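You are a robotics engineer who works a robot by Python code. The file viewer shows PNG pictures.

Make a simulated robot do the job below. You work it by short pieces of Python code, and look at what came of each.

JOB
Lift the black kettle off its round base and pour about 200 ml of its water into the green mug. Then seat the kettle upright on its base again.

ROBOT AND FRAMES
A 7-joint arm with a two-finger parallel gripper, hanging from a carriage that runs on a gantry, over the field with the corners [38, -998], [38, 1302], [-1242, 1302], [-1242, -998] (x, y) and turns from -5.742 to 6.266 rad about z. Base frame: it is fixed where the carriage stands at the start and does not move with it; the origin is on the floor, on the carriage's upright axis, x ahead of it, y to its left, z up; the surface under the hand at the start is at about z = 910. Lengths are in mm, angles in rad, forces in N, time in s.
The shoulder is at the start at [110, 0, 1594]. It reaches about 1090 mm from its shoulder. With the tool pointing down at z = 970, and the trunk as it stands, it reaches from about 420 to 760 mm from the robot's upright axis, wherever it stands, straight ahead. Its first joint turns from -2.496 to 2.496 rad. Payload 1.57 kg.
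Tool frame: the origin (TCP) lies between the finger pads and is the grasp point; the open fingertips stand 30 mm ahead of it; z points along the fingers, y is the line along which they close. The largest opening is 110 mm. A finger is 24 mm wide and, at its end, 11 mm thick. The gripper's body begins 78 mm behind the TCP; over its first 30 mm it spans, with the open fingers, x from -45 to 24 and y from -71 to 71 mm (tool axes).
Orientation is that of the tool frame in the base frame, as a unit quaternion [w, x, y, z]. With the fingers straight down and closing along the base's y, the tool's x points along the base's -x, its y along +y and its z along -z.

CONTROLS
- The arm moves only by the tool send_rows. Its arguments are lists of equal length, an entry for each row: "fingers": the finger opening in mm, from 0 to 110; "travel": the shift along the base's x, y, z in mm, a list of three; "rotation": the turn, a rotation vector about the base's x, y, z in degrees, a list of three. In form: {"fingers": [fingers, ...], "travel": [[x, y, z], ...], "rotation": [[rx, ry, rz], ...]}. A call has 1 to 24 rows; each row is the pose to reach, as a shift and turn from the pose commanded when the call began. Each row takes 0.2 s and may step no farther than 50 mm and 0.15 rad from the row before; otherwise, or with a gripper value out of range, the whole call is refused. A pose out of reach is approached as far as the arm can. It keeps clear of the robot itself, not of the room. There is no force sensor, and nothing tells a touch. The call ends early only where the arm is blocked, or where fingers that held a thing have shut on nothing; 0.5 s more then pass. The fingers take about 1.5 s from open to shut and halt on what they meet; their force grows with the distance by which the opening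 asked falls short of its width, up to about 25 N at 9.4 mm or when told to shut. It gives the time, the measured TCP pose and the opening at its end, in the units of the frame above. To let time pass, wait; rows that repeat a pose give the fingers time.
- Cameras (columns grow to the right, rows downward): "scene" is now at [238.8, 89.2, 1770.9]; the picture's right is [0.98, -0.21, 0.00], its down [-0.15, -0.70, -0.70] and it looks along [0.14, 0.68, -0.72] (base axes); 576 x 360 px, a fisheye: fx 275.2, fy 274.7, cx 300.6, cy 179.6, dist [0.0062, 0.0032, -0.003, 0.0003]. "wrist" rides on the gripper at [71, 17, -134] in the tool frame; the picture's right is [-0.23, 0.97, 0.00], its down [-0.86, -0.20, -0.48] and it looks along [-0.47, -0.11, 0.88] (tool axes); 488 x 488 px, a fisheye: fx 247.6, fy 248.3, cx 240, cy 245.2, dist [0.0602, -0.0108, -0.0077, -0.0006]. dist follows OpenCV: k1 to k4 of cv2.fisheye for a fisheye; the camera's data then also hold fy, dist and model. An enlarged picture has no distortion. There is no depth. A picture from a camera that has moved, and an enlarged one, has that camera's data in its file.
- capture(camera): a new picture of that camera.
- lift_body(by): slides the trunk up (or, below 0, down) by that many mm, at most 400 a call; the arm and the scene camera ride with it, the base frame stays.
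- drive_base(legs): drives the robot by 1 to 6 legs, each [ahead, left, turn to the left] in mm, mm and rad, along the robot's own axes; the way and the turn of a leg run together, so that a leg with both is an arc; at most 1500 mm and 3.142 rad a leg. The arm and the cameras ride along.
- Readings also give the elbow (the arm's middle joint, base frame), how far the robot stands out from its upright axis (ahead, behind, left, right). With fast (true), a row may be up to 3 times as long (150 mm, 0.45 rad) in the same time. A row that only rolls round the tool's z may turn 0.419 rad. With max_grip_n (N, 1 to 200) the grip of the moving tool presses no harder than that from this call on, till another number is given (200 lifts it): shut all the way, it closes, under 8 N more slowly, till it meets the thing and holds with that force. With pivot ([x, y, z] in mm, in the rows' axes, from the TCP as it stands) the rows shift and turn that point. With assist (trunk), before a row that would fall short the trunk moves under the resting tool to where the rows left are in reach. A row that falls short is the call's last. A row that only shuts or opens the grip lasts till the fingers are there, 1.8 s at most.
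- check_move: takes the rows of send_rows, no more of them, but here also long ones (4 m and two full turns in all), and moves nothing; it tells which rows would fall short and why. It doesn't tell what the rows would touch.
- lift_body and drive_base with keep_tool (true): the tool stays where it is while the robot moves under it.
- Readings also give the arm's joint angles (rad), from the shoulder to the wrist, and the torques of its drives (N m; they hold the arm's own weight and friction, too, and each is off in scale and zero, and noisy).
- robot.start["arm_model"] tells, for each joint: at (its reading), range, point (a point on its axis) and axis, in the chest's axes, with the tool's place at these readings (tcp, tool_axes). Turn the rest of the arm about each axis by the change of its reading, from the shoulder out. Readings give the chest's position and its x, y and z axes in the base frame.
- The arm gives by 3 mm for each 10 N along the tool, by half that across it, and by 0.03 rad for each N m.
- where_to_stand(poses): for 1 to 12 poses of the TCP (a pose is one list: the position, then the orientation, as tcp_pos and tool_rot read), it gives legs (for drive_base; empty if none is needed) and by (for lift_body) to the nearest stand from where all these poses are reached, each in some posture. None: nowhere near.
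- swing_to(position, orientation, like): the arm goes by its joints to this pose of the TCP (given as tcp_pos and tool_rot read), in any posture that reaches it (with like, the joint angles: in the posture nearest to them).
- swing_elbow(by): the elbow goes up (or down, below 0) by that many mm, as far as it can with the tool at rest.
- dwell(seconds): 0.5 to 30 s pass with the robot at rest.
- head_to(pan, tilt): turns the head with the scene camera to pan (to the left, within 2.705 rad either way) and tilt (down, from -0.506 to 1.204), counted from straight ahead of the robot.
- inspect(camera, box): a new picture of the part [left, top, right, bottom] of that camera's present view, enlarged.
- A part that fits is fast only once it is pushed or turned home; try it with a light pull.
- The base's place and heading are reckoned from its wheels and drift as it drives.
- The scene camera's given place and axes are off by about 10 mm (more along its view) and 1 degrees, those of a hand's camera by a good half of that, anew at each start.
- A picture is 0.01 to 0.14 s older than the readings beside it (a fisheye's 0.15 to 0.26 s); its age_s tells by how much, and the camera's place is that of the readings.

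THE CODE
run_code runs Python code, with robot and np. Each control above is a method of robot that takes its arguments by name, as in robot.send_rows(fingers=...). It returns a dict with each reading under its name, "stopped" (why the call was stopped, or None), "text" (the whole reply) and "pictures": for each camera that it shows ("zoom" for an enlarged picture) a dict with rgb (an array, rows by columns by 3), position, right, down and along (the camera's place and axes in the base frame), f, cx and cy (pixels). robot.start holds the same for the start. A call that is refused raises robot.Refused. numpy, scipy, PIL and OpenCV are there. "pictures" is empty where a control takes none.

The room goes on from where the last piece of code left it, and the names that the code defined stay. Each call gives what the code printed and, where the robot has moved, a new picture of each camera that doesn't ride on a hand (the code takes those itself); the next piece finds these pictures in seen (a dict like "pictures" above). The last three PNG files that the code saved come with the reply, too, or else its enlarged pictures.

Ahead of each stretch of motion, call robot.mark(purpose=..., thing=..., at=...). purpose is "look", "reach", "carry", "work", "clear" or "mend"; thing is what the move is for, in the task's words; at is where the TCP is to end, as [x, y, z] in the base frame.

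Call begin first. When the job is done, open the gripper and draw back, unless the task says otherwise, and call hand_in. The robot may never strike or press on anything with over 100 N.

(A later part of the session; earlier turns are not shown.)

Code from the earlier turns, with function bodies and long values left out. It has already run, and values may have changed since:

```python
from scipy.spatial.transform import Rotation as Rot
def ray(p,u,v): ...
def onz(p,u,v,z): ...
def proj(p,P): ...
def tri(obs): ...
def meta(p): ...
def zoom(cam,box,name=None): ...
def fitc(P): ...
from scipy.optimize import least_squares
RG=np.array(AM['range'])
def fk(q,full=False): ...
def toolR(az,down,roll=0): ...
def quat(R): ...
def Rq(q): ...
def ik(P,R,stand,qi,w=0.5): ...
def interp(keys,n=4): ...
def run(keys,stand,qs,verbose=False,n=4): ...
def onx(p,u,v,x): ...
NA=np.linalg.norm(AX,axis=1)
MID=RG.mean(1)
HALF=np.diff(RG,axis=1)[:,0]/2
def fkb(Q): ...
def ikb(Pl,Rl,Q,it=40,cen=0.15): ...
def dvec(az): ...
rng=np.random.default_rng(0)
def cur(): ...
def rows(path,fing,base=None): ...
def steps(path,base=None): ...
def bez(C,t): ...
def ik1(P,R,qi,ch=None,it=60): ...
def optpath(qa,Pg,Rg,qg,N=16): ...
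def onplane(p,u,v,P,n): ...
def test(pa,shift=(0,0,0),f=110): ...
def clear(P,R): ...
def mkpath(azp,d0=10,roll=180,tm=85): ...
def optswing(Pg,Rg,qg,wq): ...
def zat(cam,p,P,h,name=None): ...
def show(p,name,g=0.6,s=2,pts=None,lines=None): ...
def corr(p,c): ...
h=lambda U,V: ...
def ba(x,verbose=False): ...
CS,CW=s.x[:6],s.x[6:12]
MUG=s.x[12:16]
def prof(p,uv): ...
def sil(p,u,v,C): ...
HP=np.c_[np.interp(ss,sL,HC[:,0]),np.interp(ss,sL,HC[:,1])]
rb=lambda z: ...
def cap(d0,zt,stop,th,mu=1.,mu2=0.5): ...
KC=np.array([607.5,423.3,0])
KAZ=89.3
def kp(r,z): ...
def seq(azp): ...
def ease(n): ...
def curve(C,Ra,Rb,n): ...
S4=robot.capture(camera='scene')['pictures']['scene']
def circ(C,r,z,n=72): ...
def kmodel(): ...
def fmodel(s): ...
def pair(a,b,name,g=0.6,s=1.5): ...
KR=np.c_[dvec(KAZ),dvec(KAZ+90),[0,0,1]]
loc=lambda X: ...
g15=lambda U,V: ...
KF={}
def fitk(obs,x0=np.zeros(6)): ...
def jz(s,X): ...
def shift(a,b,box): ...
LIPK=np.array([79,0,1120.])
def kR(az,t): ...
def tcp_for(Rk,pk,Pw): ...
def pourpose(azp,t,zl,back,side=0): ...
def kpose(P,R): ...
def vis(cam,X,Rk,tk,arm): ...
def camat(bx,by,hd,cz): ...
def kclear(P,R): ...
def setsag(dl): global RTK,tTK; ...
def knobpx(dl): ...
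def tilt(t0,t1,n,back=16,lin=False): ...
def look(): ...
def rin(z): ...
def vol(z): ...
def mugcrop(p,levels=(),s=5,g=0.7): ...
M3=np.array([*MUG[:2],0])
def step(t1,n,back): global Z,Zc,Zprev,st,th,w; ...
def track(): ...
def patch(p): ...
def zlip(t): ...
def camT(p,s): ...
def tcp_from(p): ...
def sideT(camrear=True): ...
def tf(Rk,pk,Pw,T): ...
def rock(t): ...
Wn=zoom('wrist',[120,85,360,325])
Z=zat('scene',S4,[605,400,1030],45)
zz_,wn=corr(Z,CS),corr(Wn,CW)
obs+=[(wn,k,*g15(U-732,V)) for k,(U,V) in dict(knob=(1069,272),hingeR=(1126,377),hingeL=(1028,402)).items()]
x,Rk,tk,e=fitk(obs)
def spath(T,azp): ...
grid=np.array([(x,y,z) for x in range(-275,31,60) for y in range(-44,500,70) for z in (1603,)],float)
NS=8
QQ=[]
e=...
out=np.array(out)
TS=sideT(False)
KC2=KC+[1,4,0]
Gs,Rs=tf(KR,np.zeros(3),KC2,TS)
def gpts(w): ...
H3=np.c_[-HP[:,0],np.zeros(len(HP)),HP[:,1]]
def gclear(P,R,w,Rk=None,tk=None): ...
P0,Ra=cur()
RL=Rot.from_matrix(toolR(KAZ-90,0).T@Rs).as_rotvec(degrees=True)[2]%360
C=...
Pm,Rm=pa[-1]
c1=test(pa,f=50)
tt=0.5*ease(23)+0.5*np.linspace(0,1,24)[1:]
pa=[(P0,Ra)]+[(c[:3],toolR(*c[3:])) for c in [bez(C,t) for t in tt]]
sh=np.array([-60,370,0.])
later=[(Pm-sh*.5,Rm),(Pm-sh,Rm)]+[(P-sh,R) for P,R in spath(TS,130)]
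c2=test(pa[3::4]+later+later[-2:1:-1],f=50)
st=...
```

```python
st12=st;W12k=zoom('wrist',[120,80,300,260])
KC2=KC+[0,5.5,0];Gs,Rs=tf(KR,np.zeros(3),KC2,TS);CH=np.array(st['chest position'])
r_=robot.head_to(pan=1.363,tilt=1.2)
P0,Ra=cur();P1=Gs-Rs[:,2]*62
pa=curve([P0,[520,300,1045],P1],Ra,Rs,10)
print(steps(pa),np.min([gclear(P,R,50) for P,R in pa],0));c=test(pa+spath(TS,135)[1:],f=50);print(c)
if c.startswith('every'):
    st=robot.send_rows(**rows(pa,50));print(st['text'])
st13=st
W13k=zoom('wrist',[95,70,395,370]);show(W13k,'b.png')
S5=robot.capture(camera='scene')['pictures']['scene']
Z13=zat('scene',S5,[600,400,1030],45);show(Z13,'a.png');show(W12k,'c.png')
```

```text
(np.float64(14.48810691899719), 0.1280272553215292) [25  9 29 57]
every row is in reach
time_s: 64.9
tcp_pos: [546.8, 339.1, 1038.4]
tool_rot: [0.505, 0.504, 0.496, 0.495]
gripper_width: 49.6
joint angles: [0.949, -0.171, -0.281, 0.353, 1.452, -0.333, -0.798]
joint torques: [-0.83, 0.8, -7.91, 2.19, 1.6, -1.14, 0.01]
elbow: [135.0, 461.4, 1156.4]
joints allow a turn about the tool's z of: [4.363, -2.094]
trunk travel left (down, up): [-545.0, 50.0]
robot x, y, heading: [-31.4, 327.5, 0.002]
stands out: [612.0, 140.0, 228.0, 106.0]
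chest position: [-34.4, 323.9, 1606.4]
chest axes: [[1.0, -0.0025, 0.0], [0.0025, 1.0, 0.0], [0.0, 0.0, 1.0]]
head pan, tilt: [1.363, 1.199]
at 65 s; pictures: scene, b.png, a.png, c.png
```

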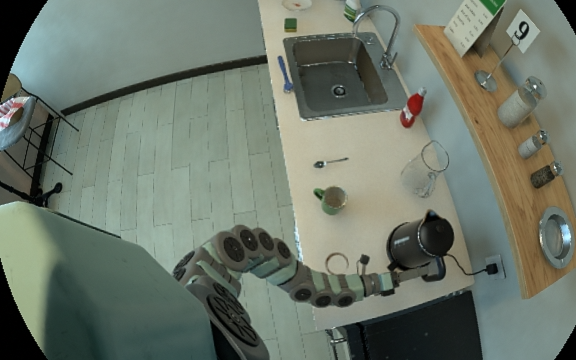

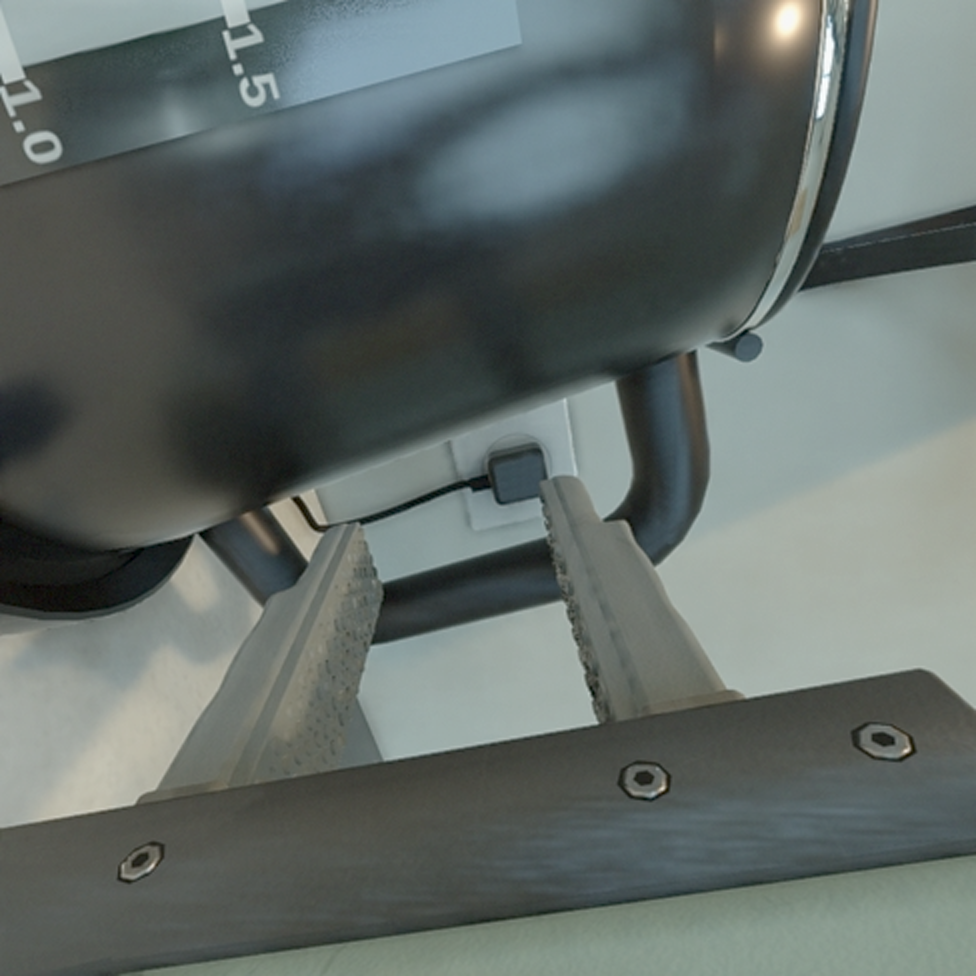

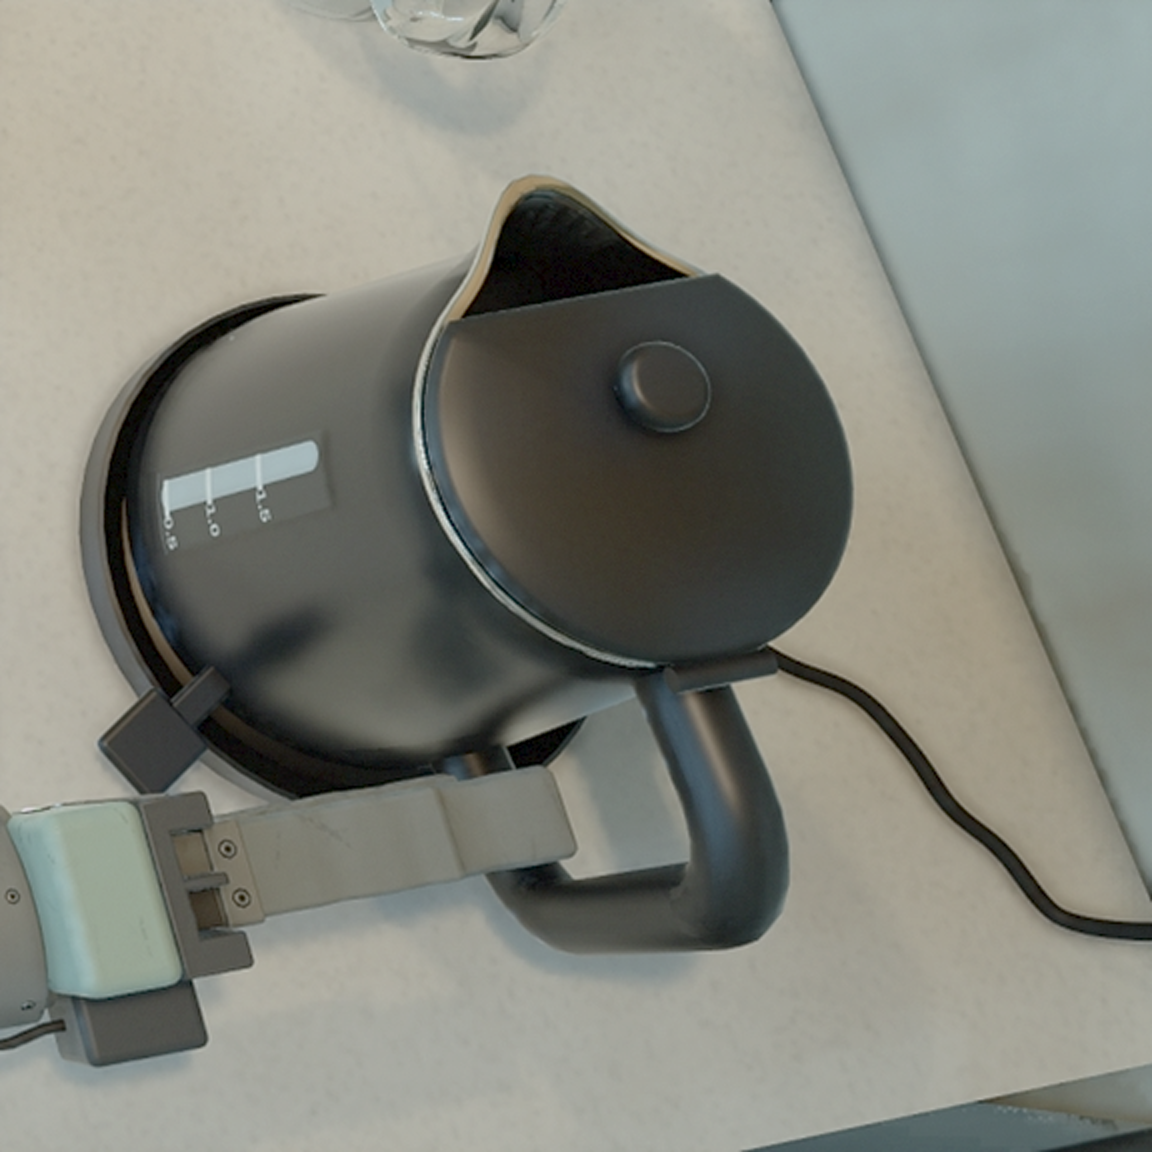

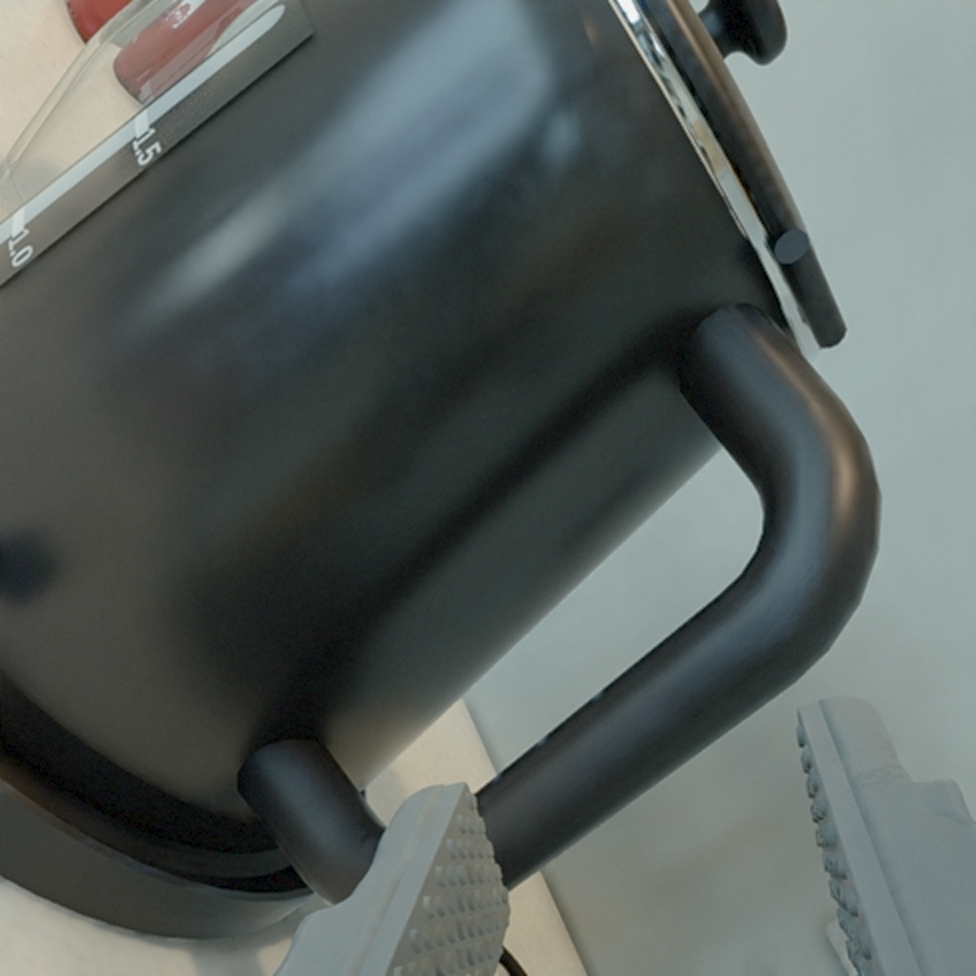

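```python
w13,w12,z13=corr(W13k,CW),corr(W12k,CW),corr(Z13,CS)
obsS=[(z13,k,*h(U,V)) for k,(U,V) in dict(spout=(535,175),lidL=(449,321),lidR=(719,274),knob=(663,387),hingeL=(671,679),hingeR=(775,659),mtop=(317,454),m15=(258,469),m10=(209,483),m05=(166,495),lev=(98,744),lev3=(146,797)).items()]
obsW=[(w13,'hingeL',*h(748,347)),(w12,'hingeL',*h(790,246)),(w12,'hingeR',*h(831,331)),(w12,'m15',*h(141,122)),(w12,'m10',*h(17,222))]
for o in (obsS,obsS+obsW):
    x,Rk,tk,e=fitk(o);print(Rot.from_matrix(Rk).as_euler('ZYX',degrees=True),e,'bottom',Rk@[0,0,928]+tk)
def sdist(p,uv):
    r=ray(p,*h(*uv));X=H3@Rk.T+tk-p['position'];d=np.linalg.norm(np.cross(X,r),axis=1);i=d.argmin();return (round(HP[i,0]),round(HP[i,1]),round(float(d[i]),1))
print('13 in',[sdist(w13,a) for a in [(616,382),(628,440),(634,478),(620,508),(545,540),(460,562),(385,584),(305,562),(272,510)]])
print('13 out',[sdist(w13,a) for a in [(697,355),(707,430),(706,490),(685,537),(560,598),(470,619),(378,642),(262,604),(205,535)]])
print('12 in',[sdist(w12,a) for a in [(682,395),(725,452),(762,505),(755,555),(720,596),(600,692),(480,790),(382,825),(330,755)]])
print('12 out',[sdist(w12,a) for a in [(800,348),(850,410),(880,500),(862,598),(800,676),(660,783),(515,885),(315,895),(243,795)]])
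print('body',[sil(w13,*h(*a),tk+Rk@[0,0,1030]) for a in [(690,350),(560,392),(440,440),(300,494),(210,527)]])
T13=np.array(st['tcp_pos']);print('tcp in kettle',Rk.T@(T13-tk))
show(w13,'b.png',lines=[H3@Rk.T+tk,circ([0,0],59.4,1122)@Rk.T+tk]+fmodel(st),pts=np.array([Rk@v+tk for v in KF.values()]))
```

```text
[89.633 -0.094  0.173] [1.135 1.453 0.632 0.401 0.873 1.77  2.485 0.716 1.14  1.075 0.96  1.766] bottom [607.206 426.771 930.215]
[90.007 -0.325  0.501] [2.157 1.394 2.014 0.959 0.264 1.316 3.393 1.004 1.813 2.026 2.257 1.51  2.817 4.215 4.961 2.91  3.16 ] bottom [605.465 428.488 930.419]
13 in [(66, 1105, 15.3), (81, 1105, 13.8), (99, 1105, 13.2), (115, 1098, 14.1), (127, 1063, 15.1), (127, 1030, 13.7), (125, 1000, 10.2), (100, 973, 4.2), (80, 969, 4.5)]
13 out [(60, 1105, 8.0), (84, 1105, 9.6), (102, 1105, 9.5), (112, 1100, 8.9), (127, 1063, 6.2), (127, 1030, 7.1), (125, 997, 11.0), (103, 974, 16.2), (80, 969, 18.0)]
12 in [(60, 1105, 16.3), (78, 1105, 14.7), (90, 1106, 14.6), (117, 1096, 16.8), (126, 1078, 18.5), (127, 1045, 17.3), (127, 1009, 15.0), (103, 974, 5.3), (80, 969, 4.7)]
12 out [(66, 1105, 9.3), (87, 1106, 10.2), (105, 1104, 7.7), (119, 1094, 6.0), (126, 1080, 3.9), (127, 1045, 5.3), (127, 1006, 6.7), (109, 976, 16.8), (80, 969, 18.7)]
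body [(np.float64(58.9), 1110), (np.float64(61.6), 1073), (np.float64(66.7), 1038), (np.float64(72.4), 995), (np.float64(75.8), 966)]
tcp in kettle [ -88.767   59.622 1035.968]
at 65 s; pictures: b.png
```

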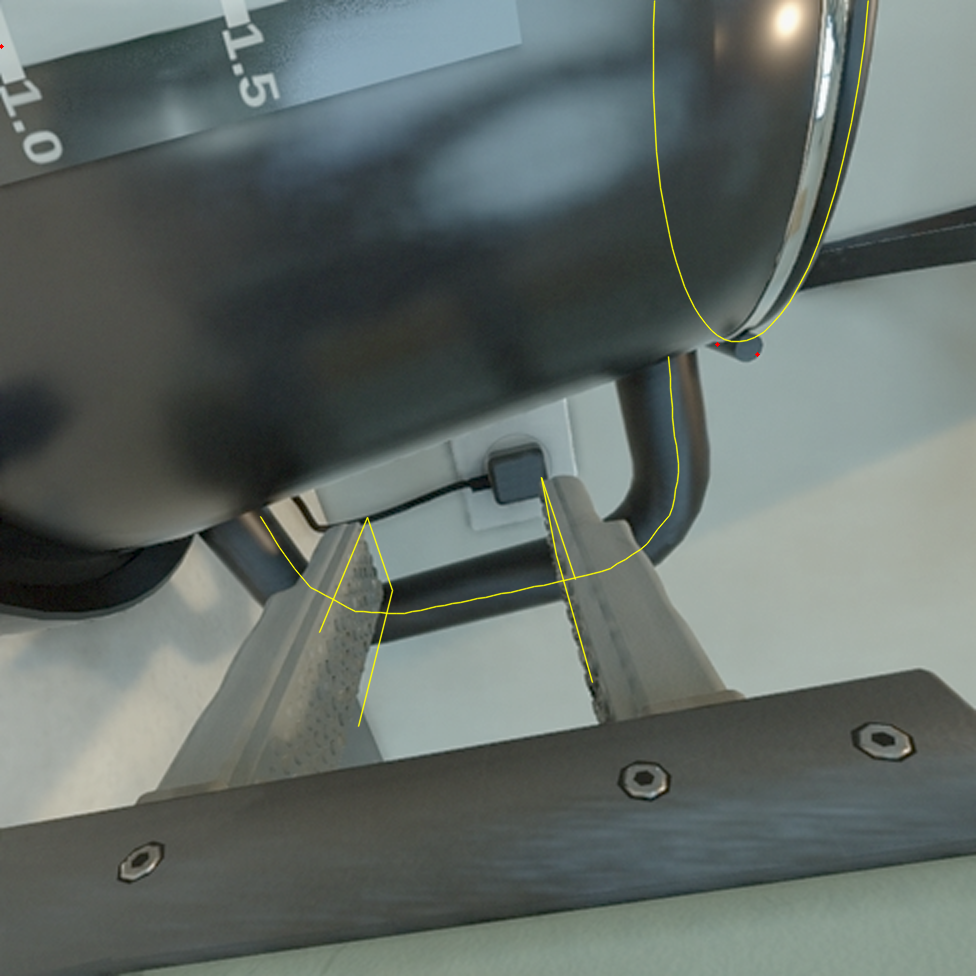

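```python
E13=[(616,382),(628,440),(634,478),(620,508),(545,540),(460,562),(385,584),(305,562),(272,510),(697,355),(707,430),(706,490),(685,537),(560,598),(470,619),(378,642),(262,604),(205,535)]
E12=[(682,395),(725,452),(762,505),(755,555),(720,596),(600,692),(480,790),(382,825),(330,755),(800,348),(850,410),(880,500),(862,598),(800,676),(660,783),(515,885),(315,895),(243,795)]
RY=[(w13['position'],ray(w13,*h(*a))) for a in E13]+[(w12['position'],ray(w12,*h(*a))) for a in E12]
def hline(zt,zb,rr,rc):
    a=np.linspace(0,np.pi/2,40)
    return np.vstack([np.c_[np.linspace(55,rr-rc,60),np.full(60,zt)],np.c_[rr-rc+rc*np.sin(a),zt-rc+rc*np.cos(a)],np.c_[np.full(90,rr),np.linspace(zt-rc,zb+rc,90)],np.c_[rr-rc+rc*np.cos(a),zb+rc-rc*np.sin(a)],np.c_[np.linspace(rr-rc,70,40),np.full(40,zb)]])
def f(x):
    Rk=kR(x[3],0);tk=x[:3];L=hline(*x[4:8]);X=np.c_[-L[:,0],0*L[:,0],L[:,1]]@Rk.T+tk
    r=[np.linalg.norm(np.cross(X-o,d),axis=1).min()-x[8] for o,d in RY]
    for p,k,u,v in obsW: r+=list(0.6*np.cross(Rk@KF[k]+tk-p['position'],ray(p,u,v)))
    for p,a in [(w13,(690,350)),(w13,(560,392)),(w13,(440,440)),(w13,(300,494)),(w12,(700,472)),(w12,(540,620)),(w12,(380,778))]:
        d=ray(p,*h(*a));o=p['position'];t=((tk[:2]-o[:2])@d[:2])/(d[:2]@d[:2]);Y=o+t*d;r.append(0.5*(np.linalg.norm(Y[:2]-tk[:2])-rb(Y[2]-tk[2])))
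    return np.r_[r,(x[3]-89.6)/1.]
s=least_squares(f,[607,428,0,89.6,1105,965,124,28,11.3]);print(s.x,np.round(s.fun,1))
HX=s.x.copy();Rk=kR(HX[3],0);tk=HX[:3];print('tcp in kettle',Rk.T@(T13-tk),Rk.T@(tcp_from(W13k)[0]-tk))
HP=hline(*HX[4:8])[::3];H3=np.c_[-HP[:,0],np.zeros(len(HP)),HP[:,1]]
show(w13,'b.png',lines=[H3@Rk.T+tk,circ([0,0],59.4,1122)@Rk.T+tk]+fmodel(st),pts=np.array([Rk@v+tk for v in KF.values()]))
show(z13,'a.png',lines=[H3@Rk.T+tk,circ([0,0],59.4,1122)@Rk.T+tk,circ(KC,90.3,910)]+fmodel(st),pts=np.array([Rk@v+tk for v in KF.values()]))
```

```text
[ 604.918  430.359    1.379   89.485 1103.101  963.818  124.522   32.516   11.17 ] [ 2.1  0.5 -0.8 -0.6  0.6 -0.7 -2.9  0.4 -0.5 -1.6  0.2  0.8  0.8 -2.3 -1.3  0.4 -2.1  0.7  2.3  0.8 -0.8 -0.4  1.4  0.4 -1.6  1.1 -1.5  0.4  1.8
  1.7  1.  -1.2 -0.2  0.7 -1.3  1.7  0.4  1.3 -0.1 -0.6  0.7 -0.4 -0.5  0.5  0.4  1.1 -0.6  0.1  1.5 -0.6  0.3  0.9  0.1  0.1 -0.1  0.9 -0.5 -0.2
 -0.1]
tcp in kettle [ -91.778   57.296 1037.021] [ -93.095   58.18  1034.52 ]
at 65 s; pictures: b.png, a.png
```

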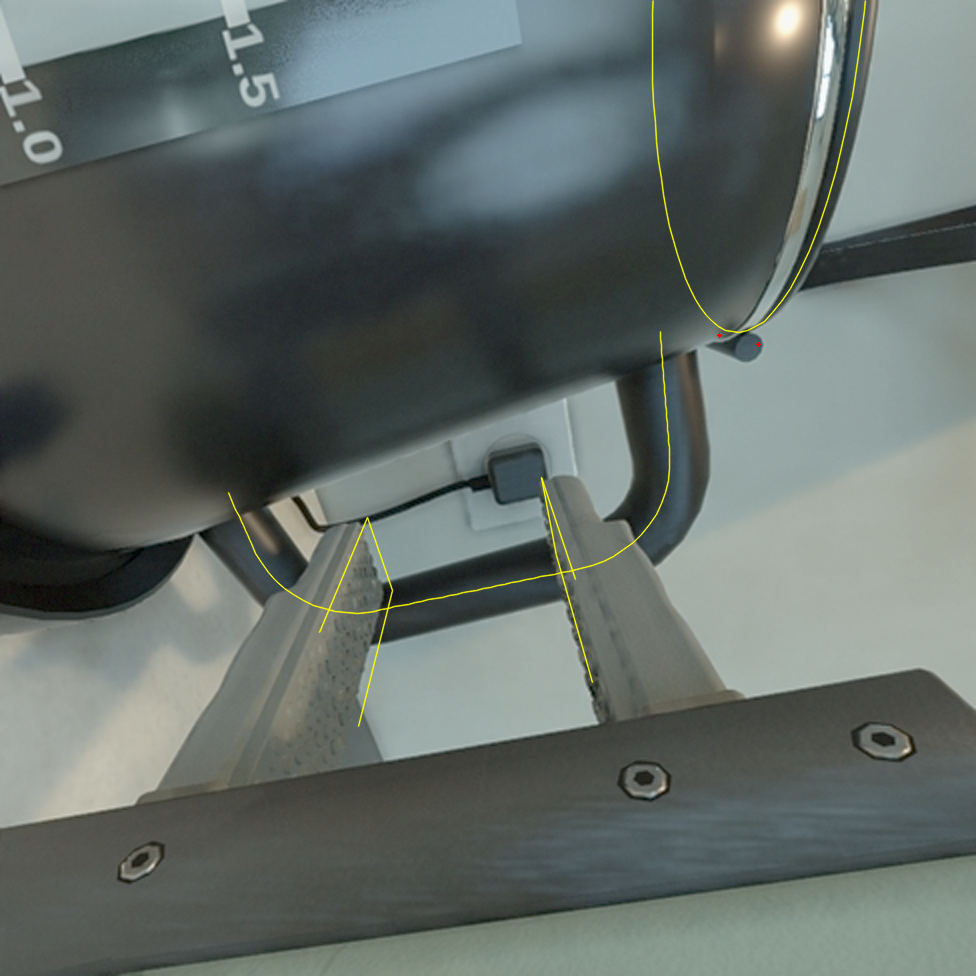

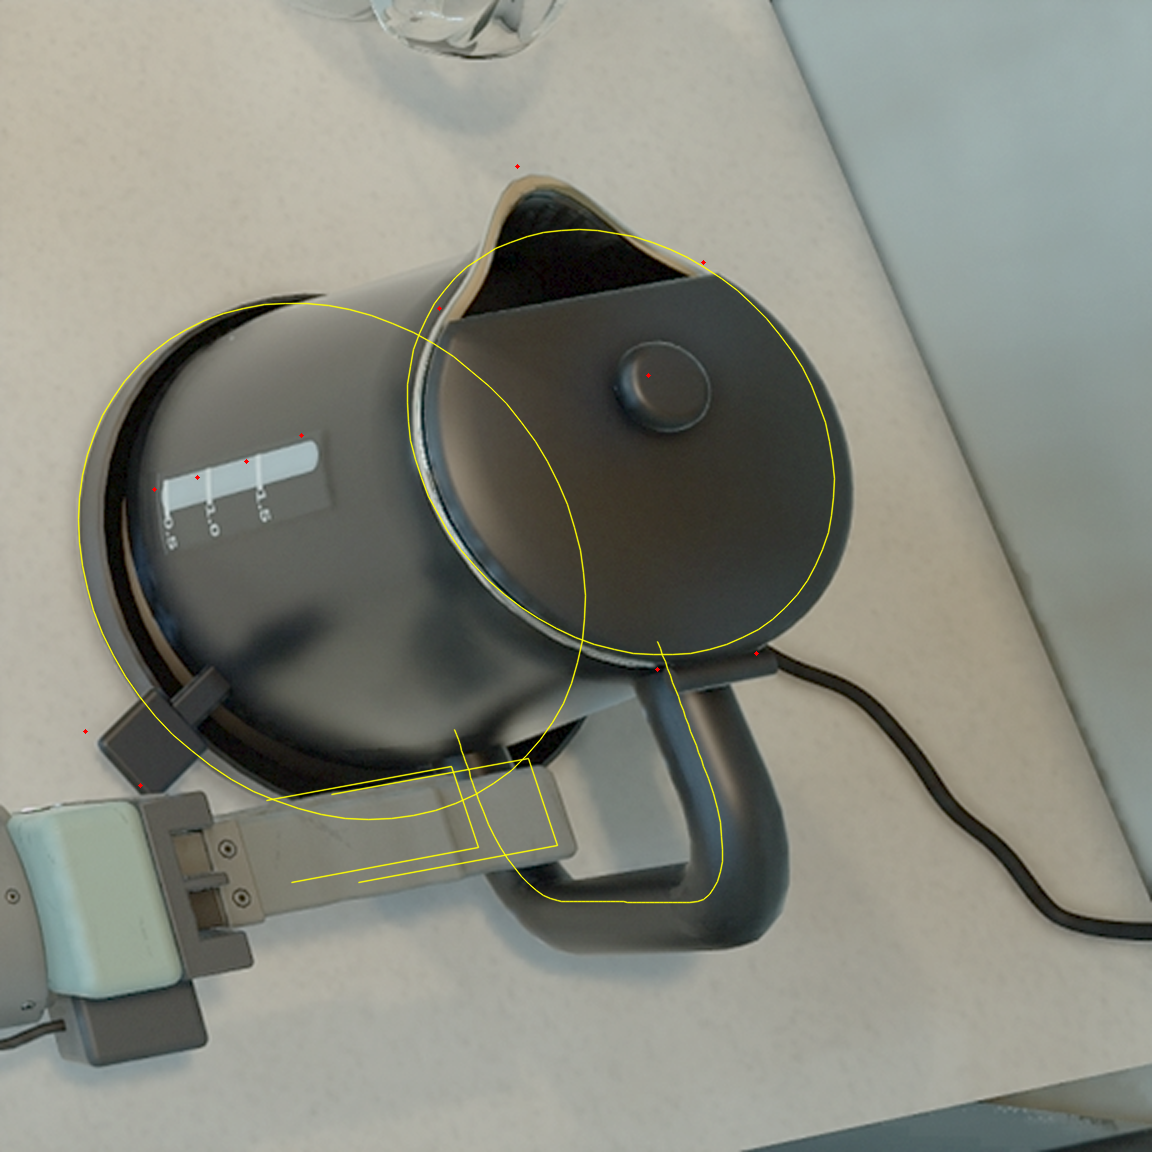

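```python
n=5;st=robot.send_rows(fingers=[float(50+18*t) for t in ease(n)],travel=[[float(63.5*t),float(0.3*t),float(-1.2*t)] for t in ease(n)],rotation=[[0,0,0]]*n);print(st['tcp_pos'],st['stopped'])
W14k=zoom('wrist',[95,70,395,370]);Z14=zat('scene',S5,[600,400,1030],45)
moved=shift(Z13,Z14,(300,165,362,222));print(moved)
if st['stopped'] is None and abs(moved[0])+abs(moved[1])<5:
    st=robot.send_rows(fingers=[80,90,100,110],travel=[[0,0,0]]*4,rotation=[[0,0,0]]*4);print(st['text'])
W15k=zoom('wrist',[95,70,395,370]);Z15=zat('scene',S5,[600,400,1030],45);st15=st
pair(W14k,W15k,'b.png');pair(Z14,Z15,'a.png')
```

```text
[610.9, 340.8, 1037.2] None
(0, 0, 0.95)
time_s: 83.1
tcp_pos: [610.4, 340.7, 1036.7]
tool_rot: [0.504, 0.503, 0.498, 0.496]
gripper_width: 77.5
joint angles: [0.969, -0.122, -0.326, 0.295, 1.438, -0.298, -0.904]
joint torques: [-0.17, 7.66, -16.12, 6.93, 2.44, -5.02, 0.02]
elbow: [183.7, 437.9, 1156.8]
joints allow a turn about the tool's z of: [4.014, -2.094]
trunk travel left (down, up): [-545.0, 50.0]
robot x, y, heading: [-31.4, 327.5, 0.002]
stands out: [674.0, 140.0, 201.0, 106.0]
chest position: [-34.6, 324.0, 1606.4]
chest axes: [[1.0, -0.0024, -0.0003], [0.0024, 1.0, 0.0], [0.0003, 0.0, 1.0]]
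head pan, tilt: [1.363, 1.199]
at 84 s; pictures: scene, b.png, a.png
```

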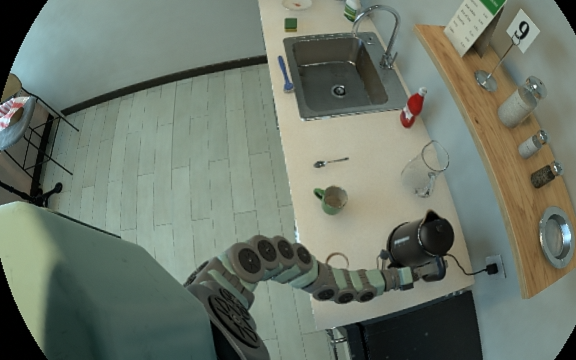

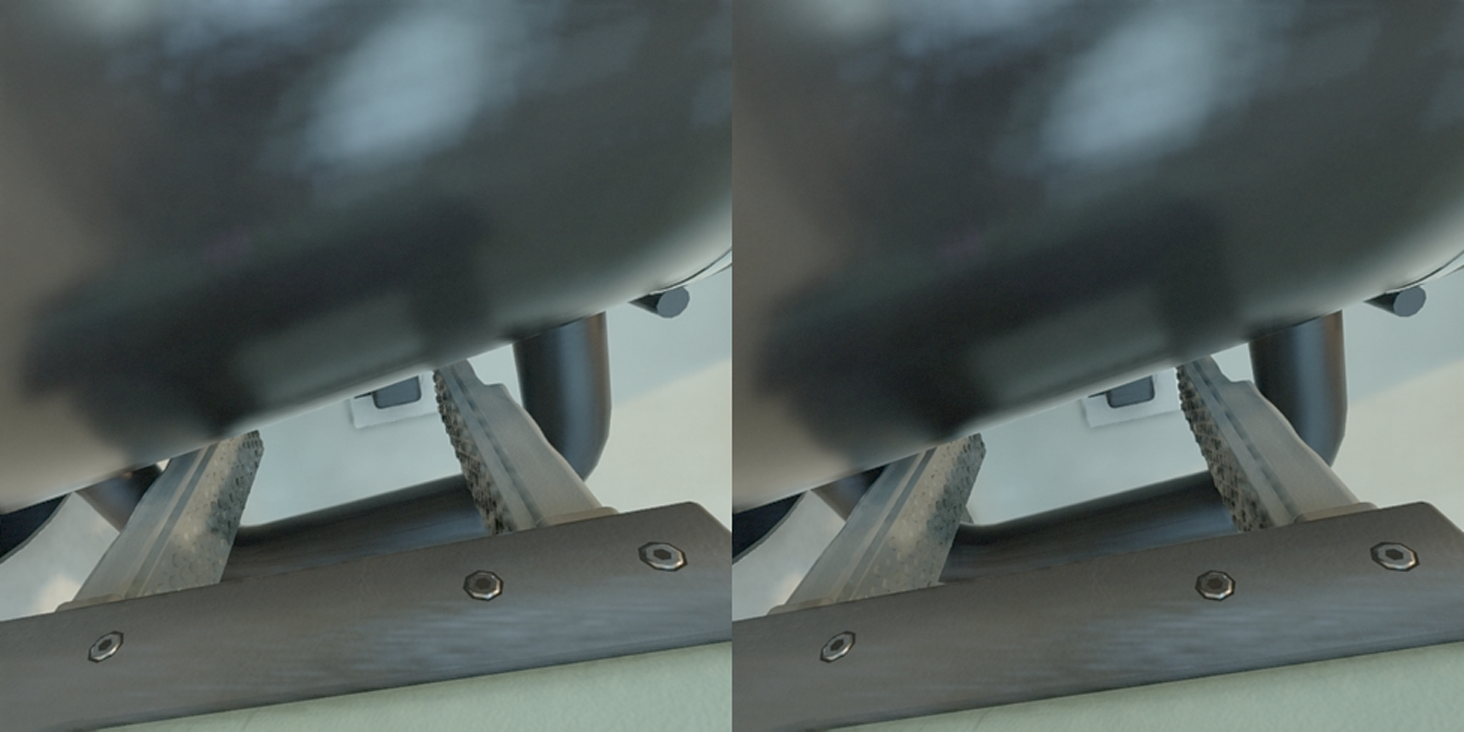

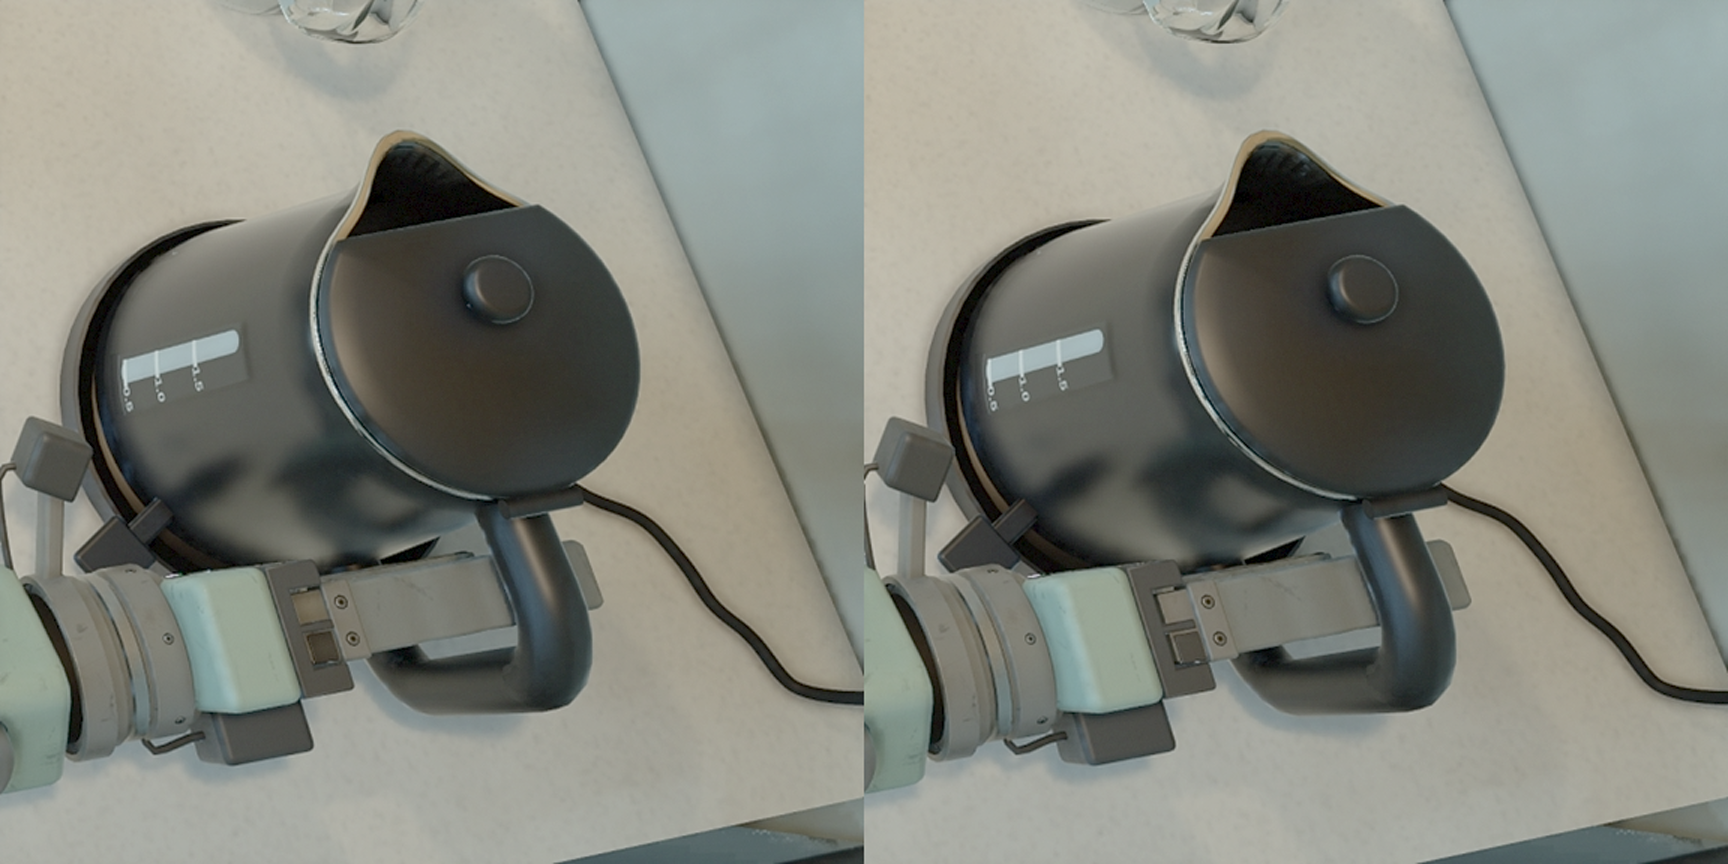

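```python
robot.mark(purpose='carry',thing='black kettle',at=[610,341,1072])
n=6;st=robot.send_rows(fingers=[110]*n,travel=[[0,0,float(35*t)] for t in ease(n)],rotation=[[0,0,0]]*n);print(st['text'])
W16k=zoom('wrist',[95,70,395,370]);Z16=zat('scene',S5,[600,400,1030],45)
pair(W15k,W16k,'b.png');pair(Z15,Z16,'a.png')
```

```text
time_s: 85.4
tcp_pos: [608.5, 339.2, 1069.4]
tool_rot: [0.51, 0.496, 0.504, 0.489]
gripper_width: 80.1
joint angles: [0.848, -0.134, -0.36, 0.344, 1.34, -0.283, -0.784]
joint torques: [0.28, 15.57, -25.38, 12.41, 5.34, -10.1, 0.98]
elbow: [177.7, 450.7, 1173.6]
joints allow a turn about the tool's z of: [3.665, -2.094]
trunk travel left (down, up): [-545.0, 50.0]
robot x, y, heading: [-31.4, 327.5, 0.002]
stands out: [673.0, 141.0, 214.0, 107.0]
chest position: [-35.7, 324.9, 1607.0]
chest axes: [[1.0, -0.0024, -0.001], [0.0024, 1.0, -0.0001], [0.001, 0.0001, 1.0]]
head pan, tilt: [1.363, 1.199]
at 86 s; pictures: scene, b.png, a.png
```

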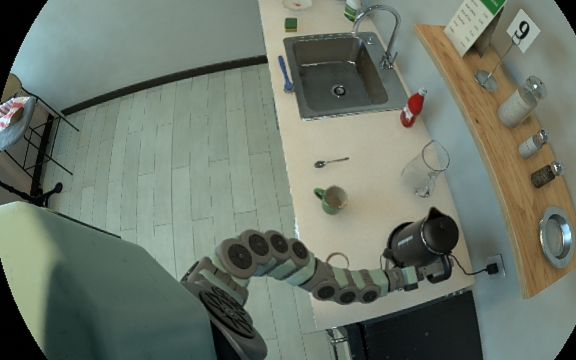

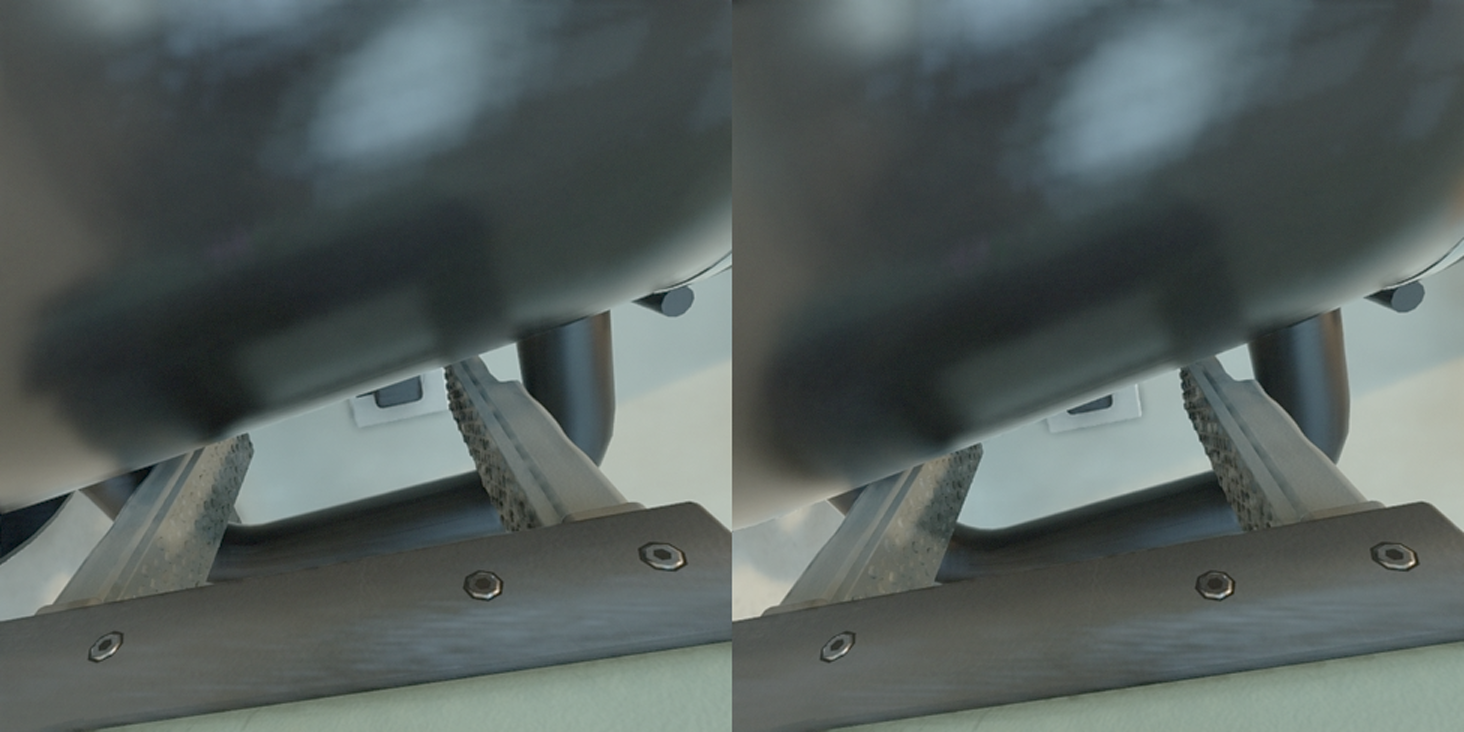

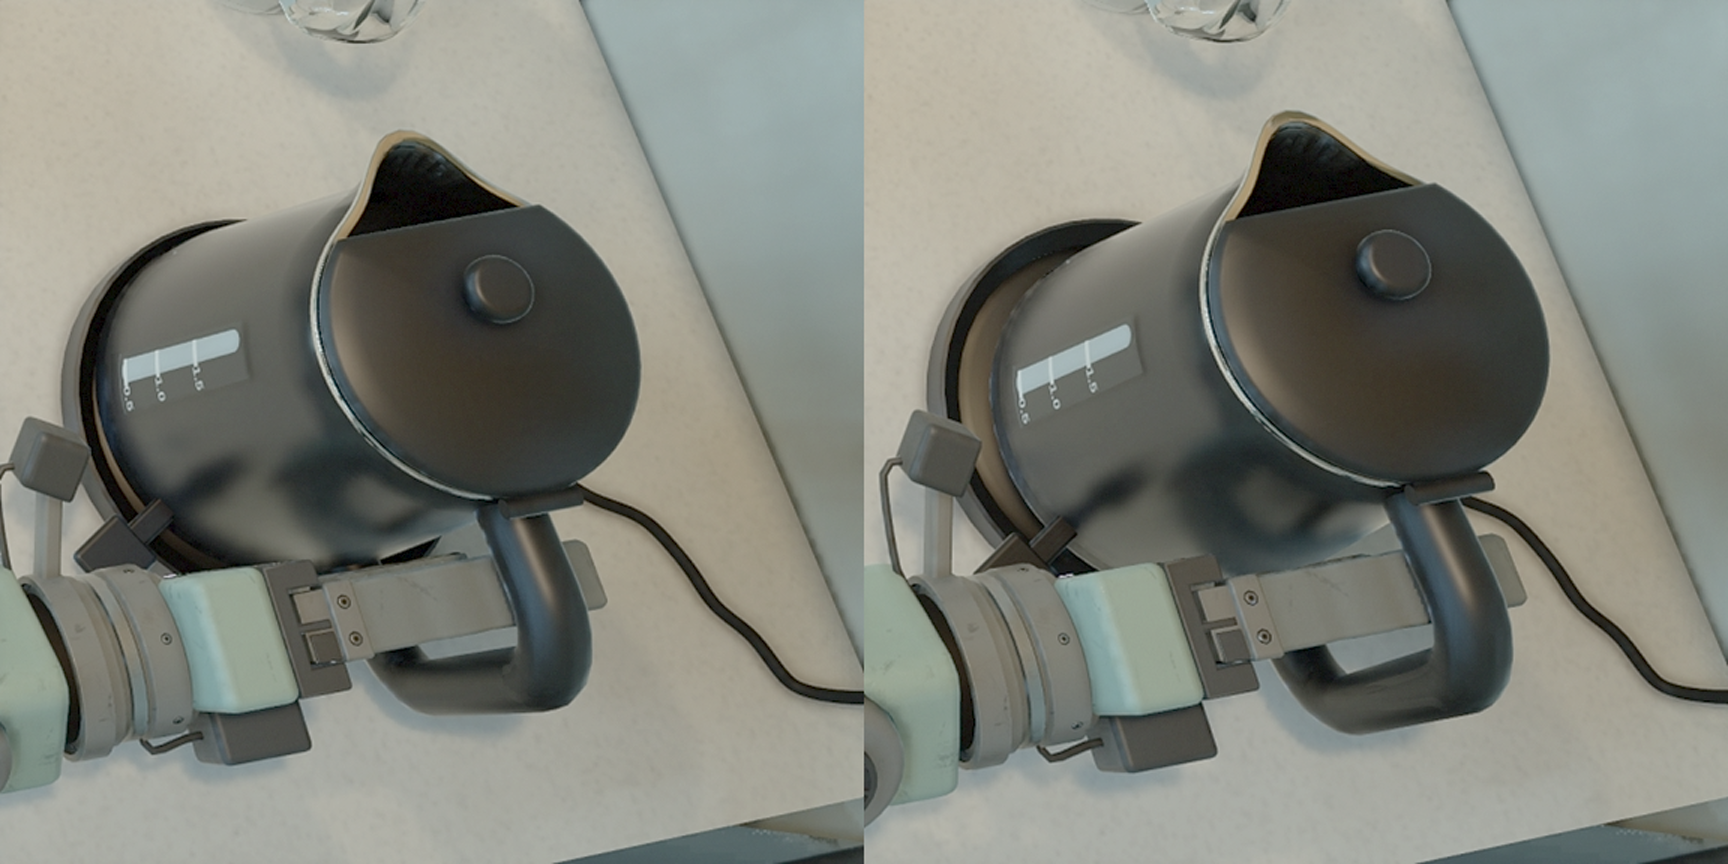

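```python
st16=st;z16,w16=corr(Z16,CS),corr(W16k,CW)
obs=[(z16,k,*g15(U-864,V)) for k,(U,V) in dict(spout=(1288,111),lidL=(1227,221),lidR=(1435,183),knob=(1394,264),hingeL=(1412,497),hingeR=(1492,481),mtop=(1130,334),m15=(1089,354),m10=(1052,370),m05=(1019,385)).items()]
obs+=[(w16,'hingeL',*g15(1408-732,296))]
x,Rk,tk,e=fitk(obs);print(Rot.from_matrix(Rk).as_euler('ZYX',degrees=True),e,'bottom',Rk@[0,0,928]+tk)
P,R=cur();RTK=R.T@Rk;tTK=R.T@(tk-P);RTK2,tTK2=RTK.copy(),tTK.copy();print('tcp in kettle',Rk.T@(P-tk),Rot.from_matrix(TS[0].T@RTK).as_rotvec(degrees=True))
ME=zat('scene',S5,[365,635,1000],18);show(corr(ME,CS),'a.png',g=0.7,lines=[circ(MUG,38.2,1005.2),circ(MUG,33.8,917)])
def zlip(t): return max(1024,932+194*np.cos(np.radians(t)))
for azp in (130,140):
    ks=[pourpose(azp,t,zlip(t),16) for t in (45,55,65,75,85)]
    print(test(ks,f=110));q=np.array(st['joint angles'])
    for i,(P,R) in enumerate(interp([cur()]+ks,6)):
        q=ikb((P-CH)[None],R[None],q[None],it=10,cen=0)[0][0]
        if i%6==5:
            pts=fk(q,True)[2]+CH;Rk2,tk2=kpose(P,R)
            arm=[(pts[2],pts[3],70),(pts[3],pts[5],65),(pts[5],P-R[:,2]*110,50),(P+R@[0,-45,-105],P+R@[0,45,-105],33),(P+R@[20,17,-140],P+R@[75,17,-140],20)]
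            v=vis(np.array(S5['position']),np.vstack([circ(MUG,35,970,37)[:-1],Rk2@[82,0,1123]+tk2]),Rk2,tk2,arm)
            X=gpts(80)@R.T+P
            print('  ',np.round(P),q,np.round(pts[3]),v[:-1].sum(),v[-1],kclear(P,R),round(np.hypot(np.maximum(np.linalg.norm(X[:,:2]-MUG[:2],axis=1)-40,0),np.maximum(X[:,2]-1006,0)).min()))
```

```text
[89.89   4.101 -0.914] [1.013 0.973 0.648 0.043 0.966 0.173 2.271 0.224 0.687 0.58  2.711] bottom [610.76  415.445 955.29 ]
tcp in kettle [ -84.213    0.383 1036.385] [-0.993  2.433  0.652]
every row is in reach
   [ 486.  490. 1125.] [ 0.738 -0.108 -0.128  0.398  1.357 -0.476 -1.051] [  94.  446. 1194.] 12 True [43, 54, 21, 407] 143
   [ 478.  500. 1129.] [ 0.715 -0.117 -0.127  0.402  1.372 -0.47  -1.236] [  85.  451. 1198.] 13 True [30, 45, 21, 411] 133
   [ 466.  513. 1137.] [ 0.68  -0.129 -0.128  0.411  1.386 -0.462 -1.415] [  71.  459. 1205.] 11 True [16, 38, 31, 415] 125
   [ 452.  530. 1160.] [ 0.617 -0.147 -0.135  0.438  1.384 -0.452 -1.54 ] [  52.  471. 1215.] 9 True [17, 51, 63, 413] 127
   [ 436.  549. 1179.] [ 0.545 -0.164 -0.145  0.458  1.383 -0.437 -1.692] [  31.  481. 1228.] 8 False [17, 78, 96, 417] 129
every row is in reach
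   [ 509.  514. 1125.] [ 0.673 -0.058 -0.154  0.381  1.269 -0.504 -0.964] [ 134.  424. 1177.] 18 True [43, 69, 21, 369] 143
   [ 500.  522. 1129.] [ 0.652 -0.067 -0.15   0.387  1.284 -0.5   -1.14 ] [ 124.  430. 1180.] 13 True [30, 57, 21, 374] 133
   [ 486.  533. 1137.] [ 0.621 -0.08  -0.147  0.4    1.3   -0.495 -1.307] [ 109.  438. 1184.] 13 True [16, 42, 31, 379] 125
   [ 470.  547. 1160.] [ 0.566 -0.097 -0.148  0.43   1.306 -0.488 -1.415] [  89.  449. 1191.] 10 True [17, 49, 63, 377] 127
   [ 450.  563. 1179.] [ 0.507 -0.115 -0.15   0.455  1.311 -0.479 -1.549] [  66.  459. 1200.] 8 False [17, 76, 96, 381] 129
at 89 s; pictures: scene, a.png
```

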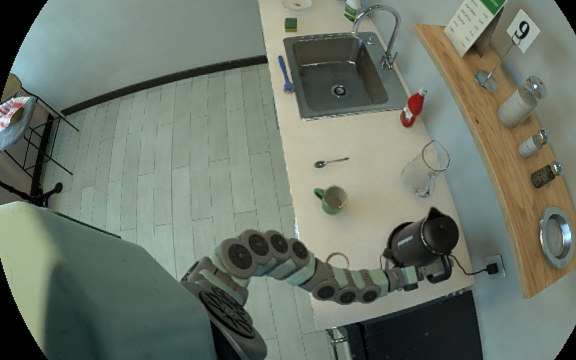

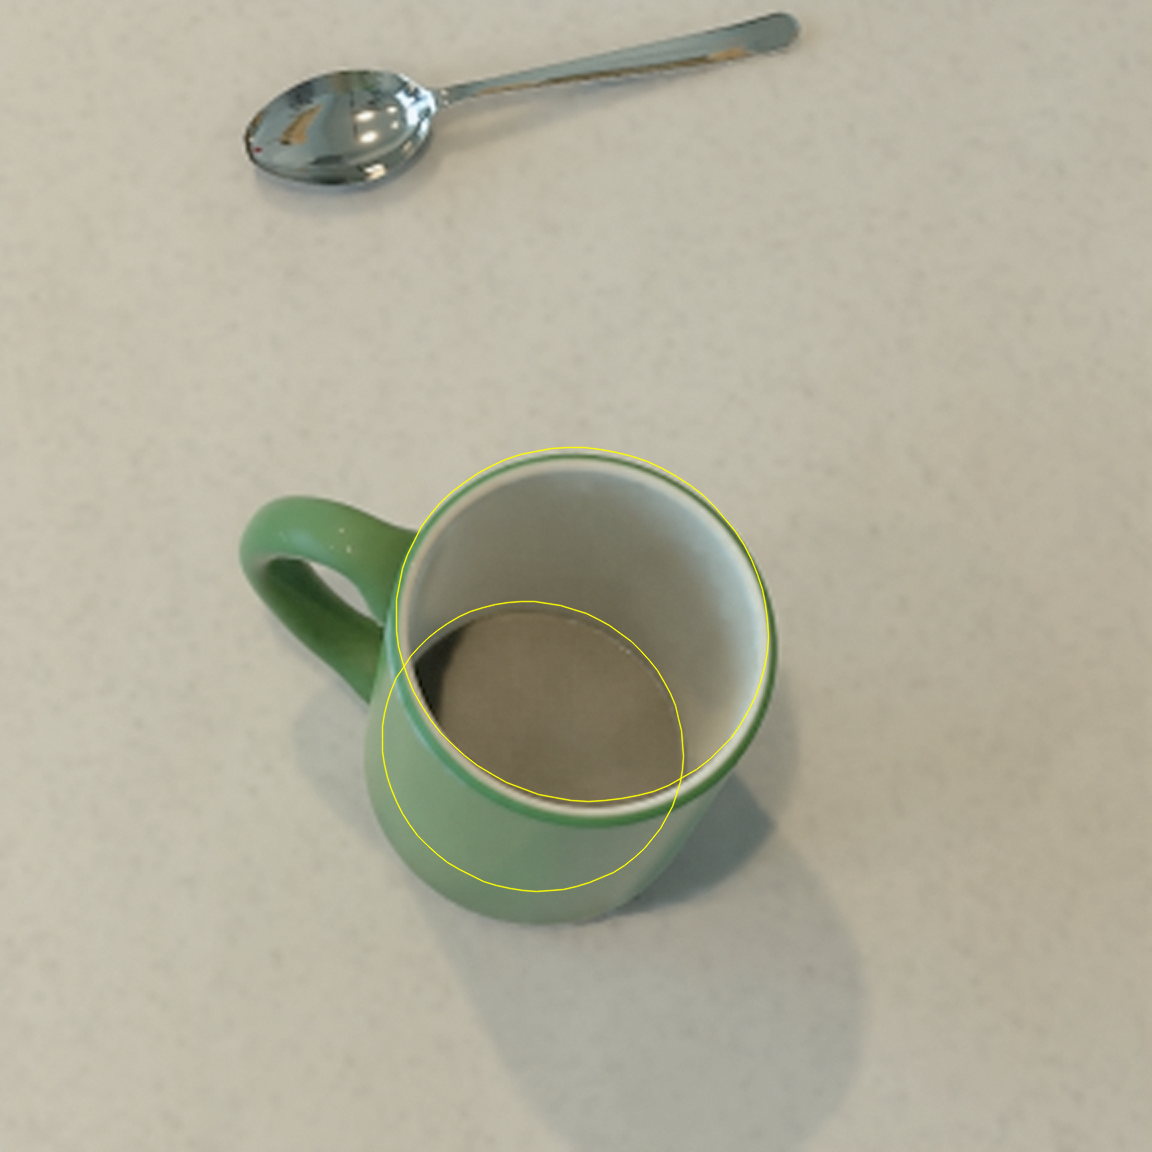

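```python
MUG[:2]=[363.3,634.4];M3=np.array([*MUG[:2],0]);AZP=135
Z17=zat('scene',S5,[600,400,1030],45);print('creep',shift(Z16,Z17,(322,147,385,205)),shift(Z16,Z17,(100,210,190,285)))
P0,Ra=cur();P1,R1=pourpose(AZP,56,zlip(56)+4,18)
pa=curve([P0,(P0+P1)/2+[-12,-22,35],P1],Ra,R1,20)
cl=np.min([kclear(*a) for a in pa],0);c=test(pa,f=110);print(steps(pa),cl,c)
def look(name='a.png'):
    Z=zat('scene',S5,[425,560,1060],45);Rk,tk=kpose(*cur())
    show(corr(Z,CS),name,pts=np.array([Rk@v+tk for v in KF.values()]));return Z
if c.startswith('every') and cl.min()>12:
    robot.mark(purpose='carry',thing='black kettle',at=[float(a) for a in P1])
    st=robot.send_rows(**rows(pa,110));print(st['text'])
    Z=look();Wn=zoom('wrist',[95,70,395,370]);pair(W16k,Wn,'b.png')
```

```text
creep (0, 0, 0.94) (0, 0, 0.99)
(np.float64(16.163211542824342), 0.08794488825816828) [ 32  11  25 389] every row is in reach
at 91 s; pictures: scene, 190_zoom.png
```

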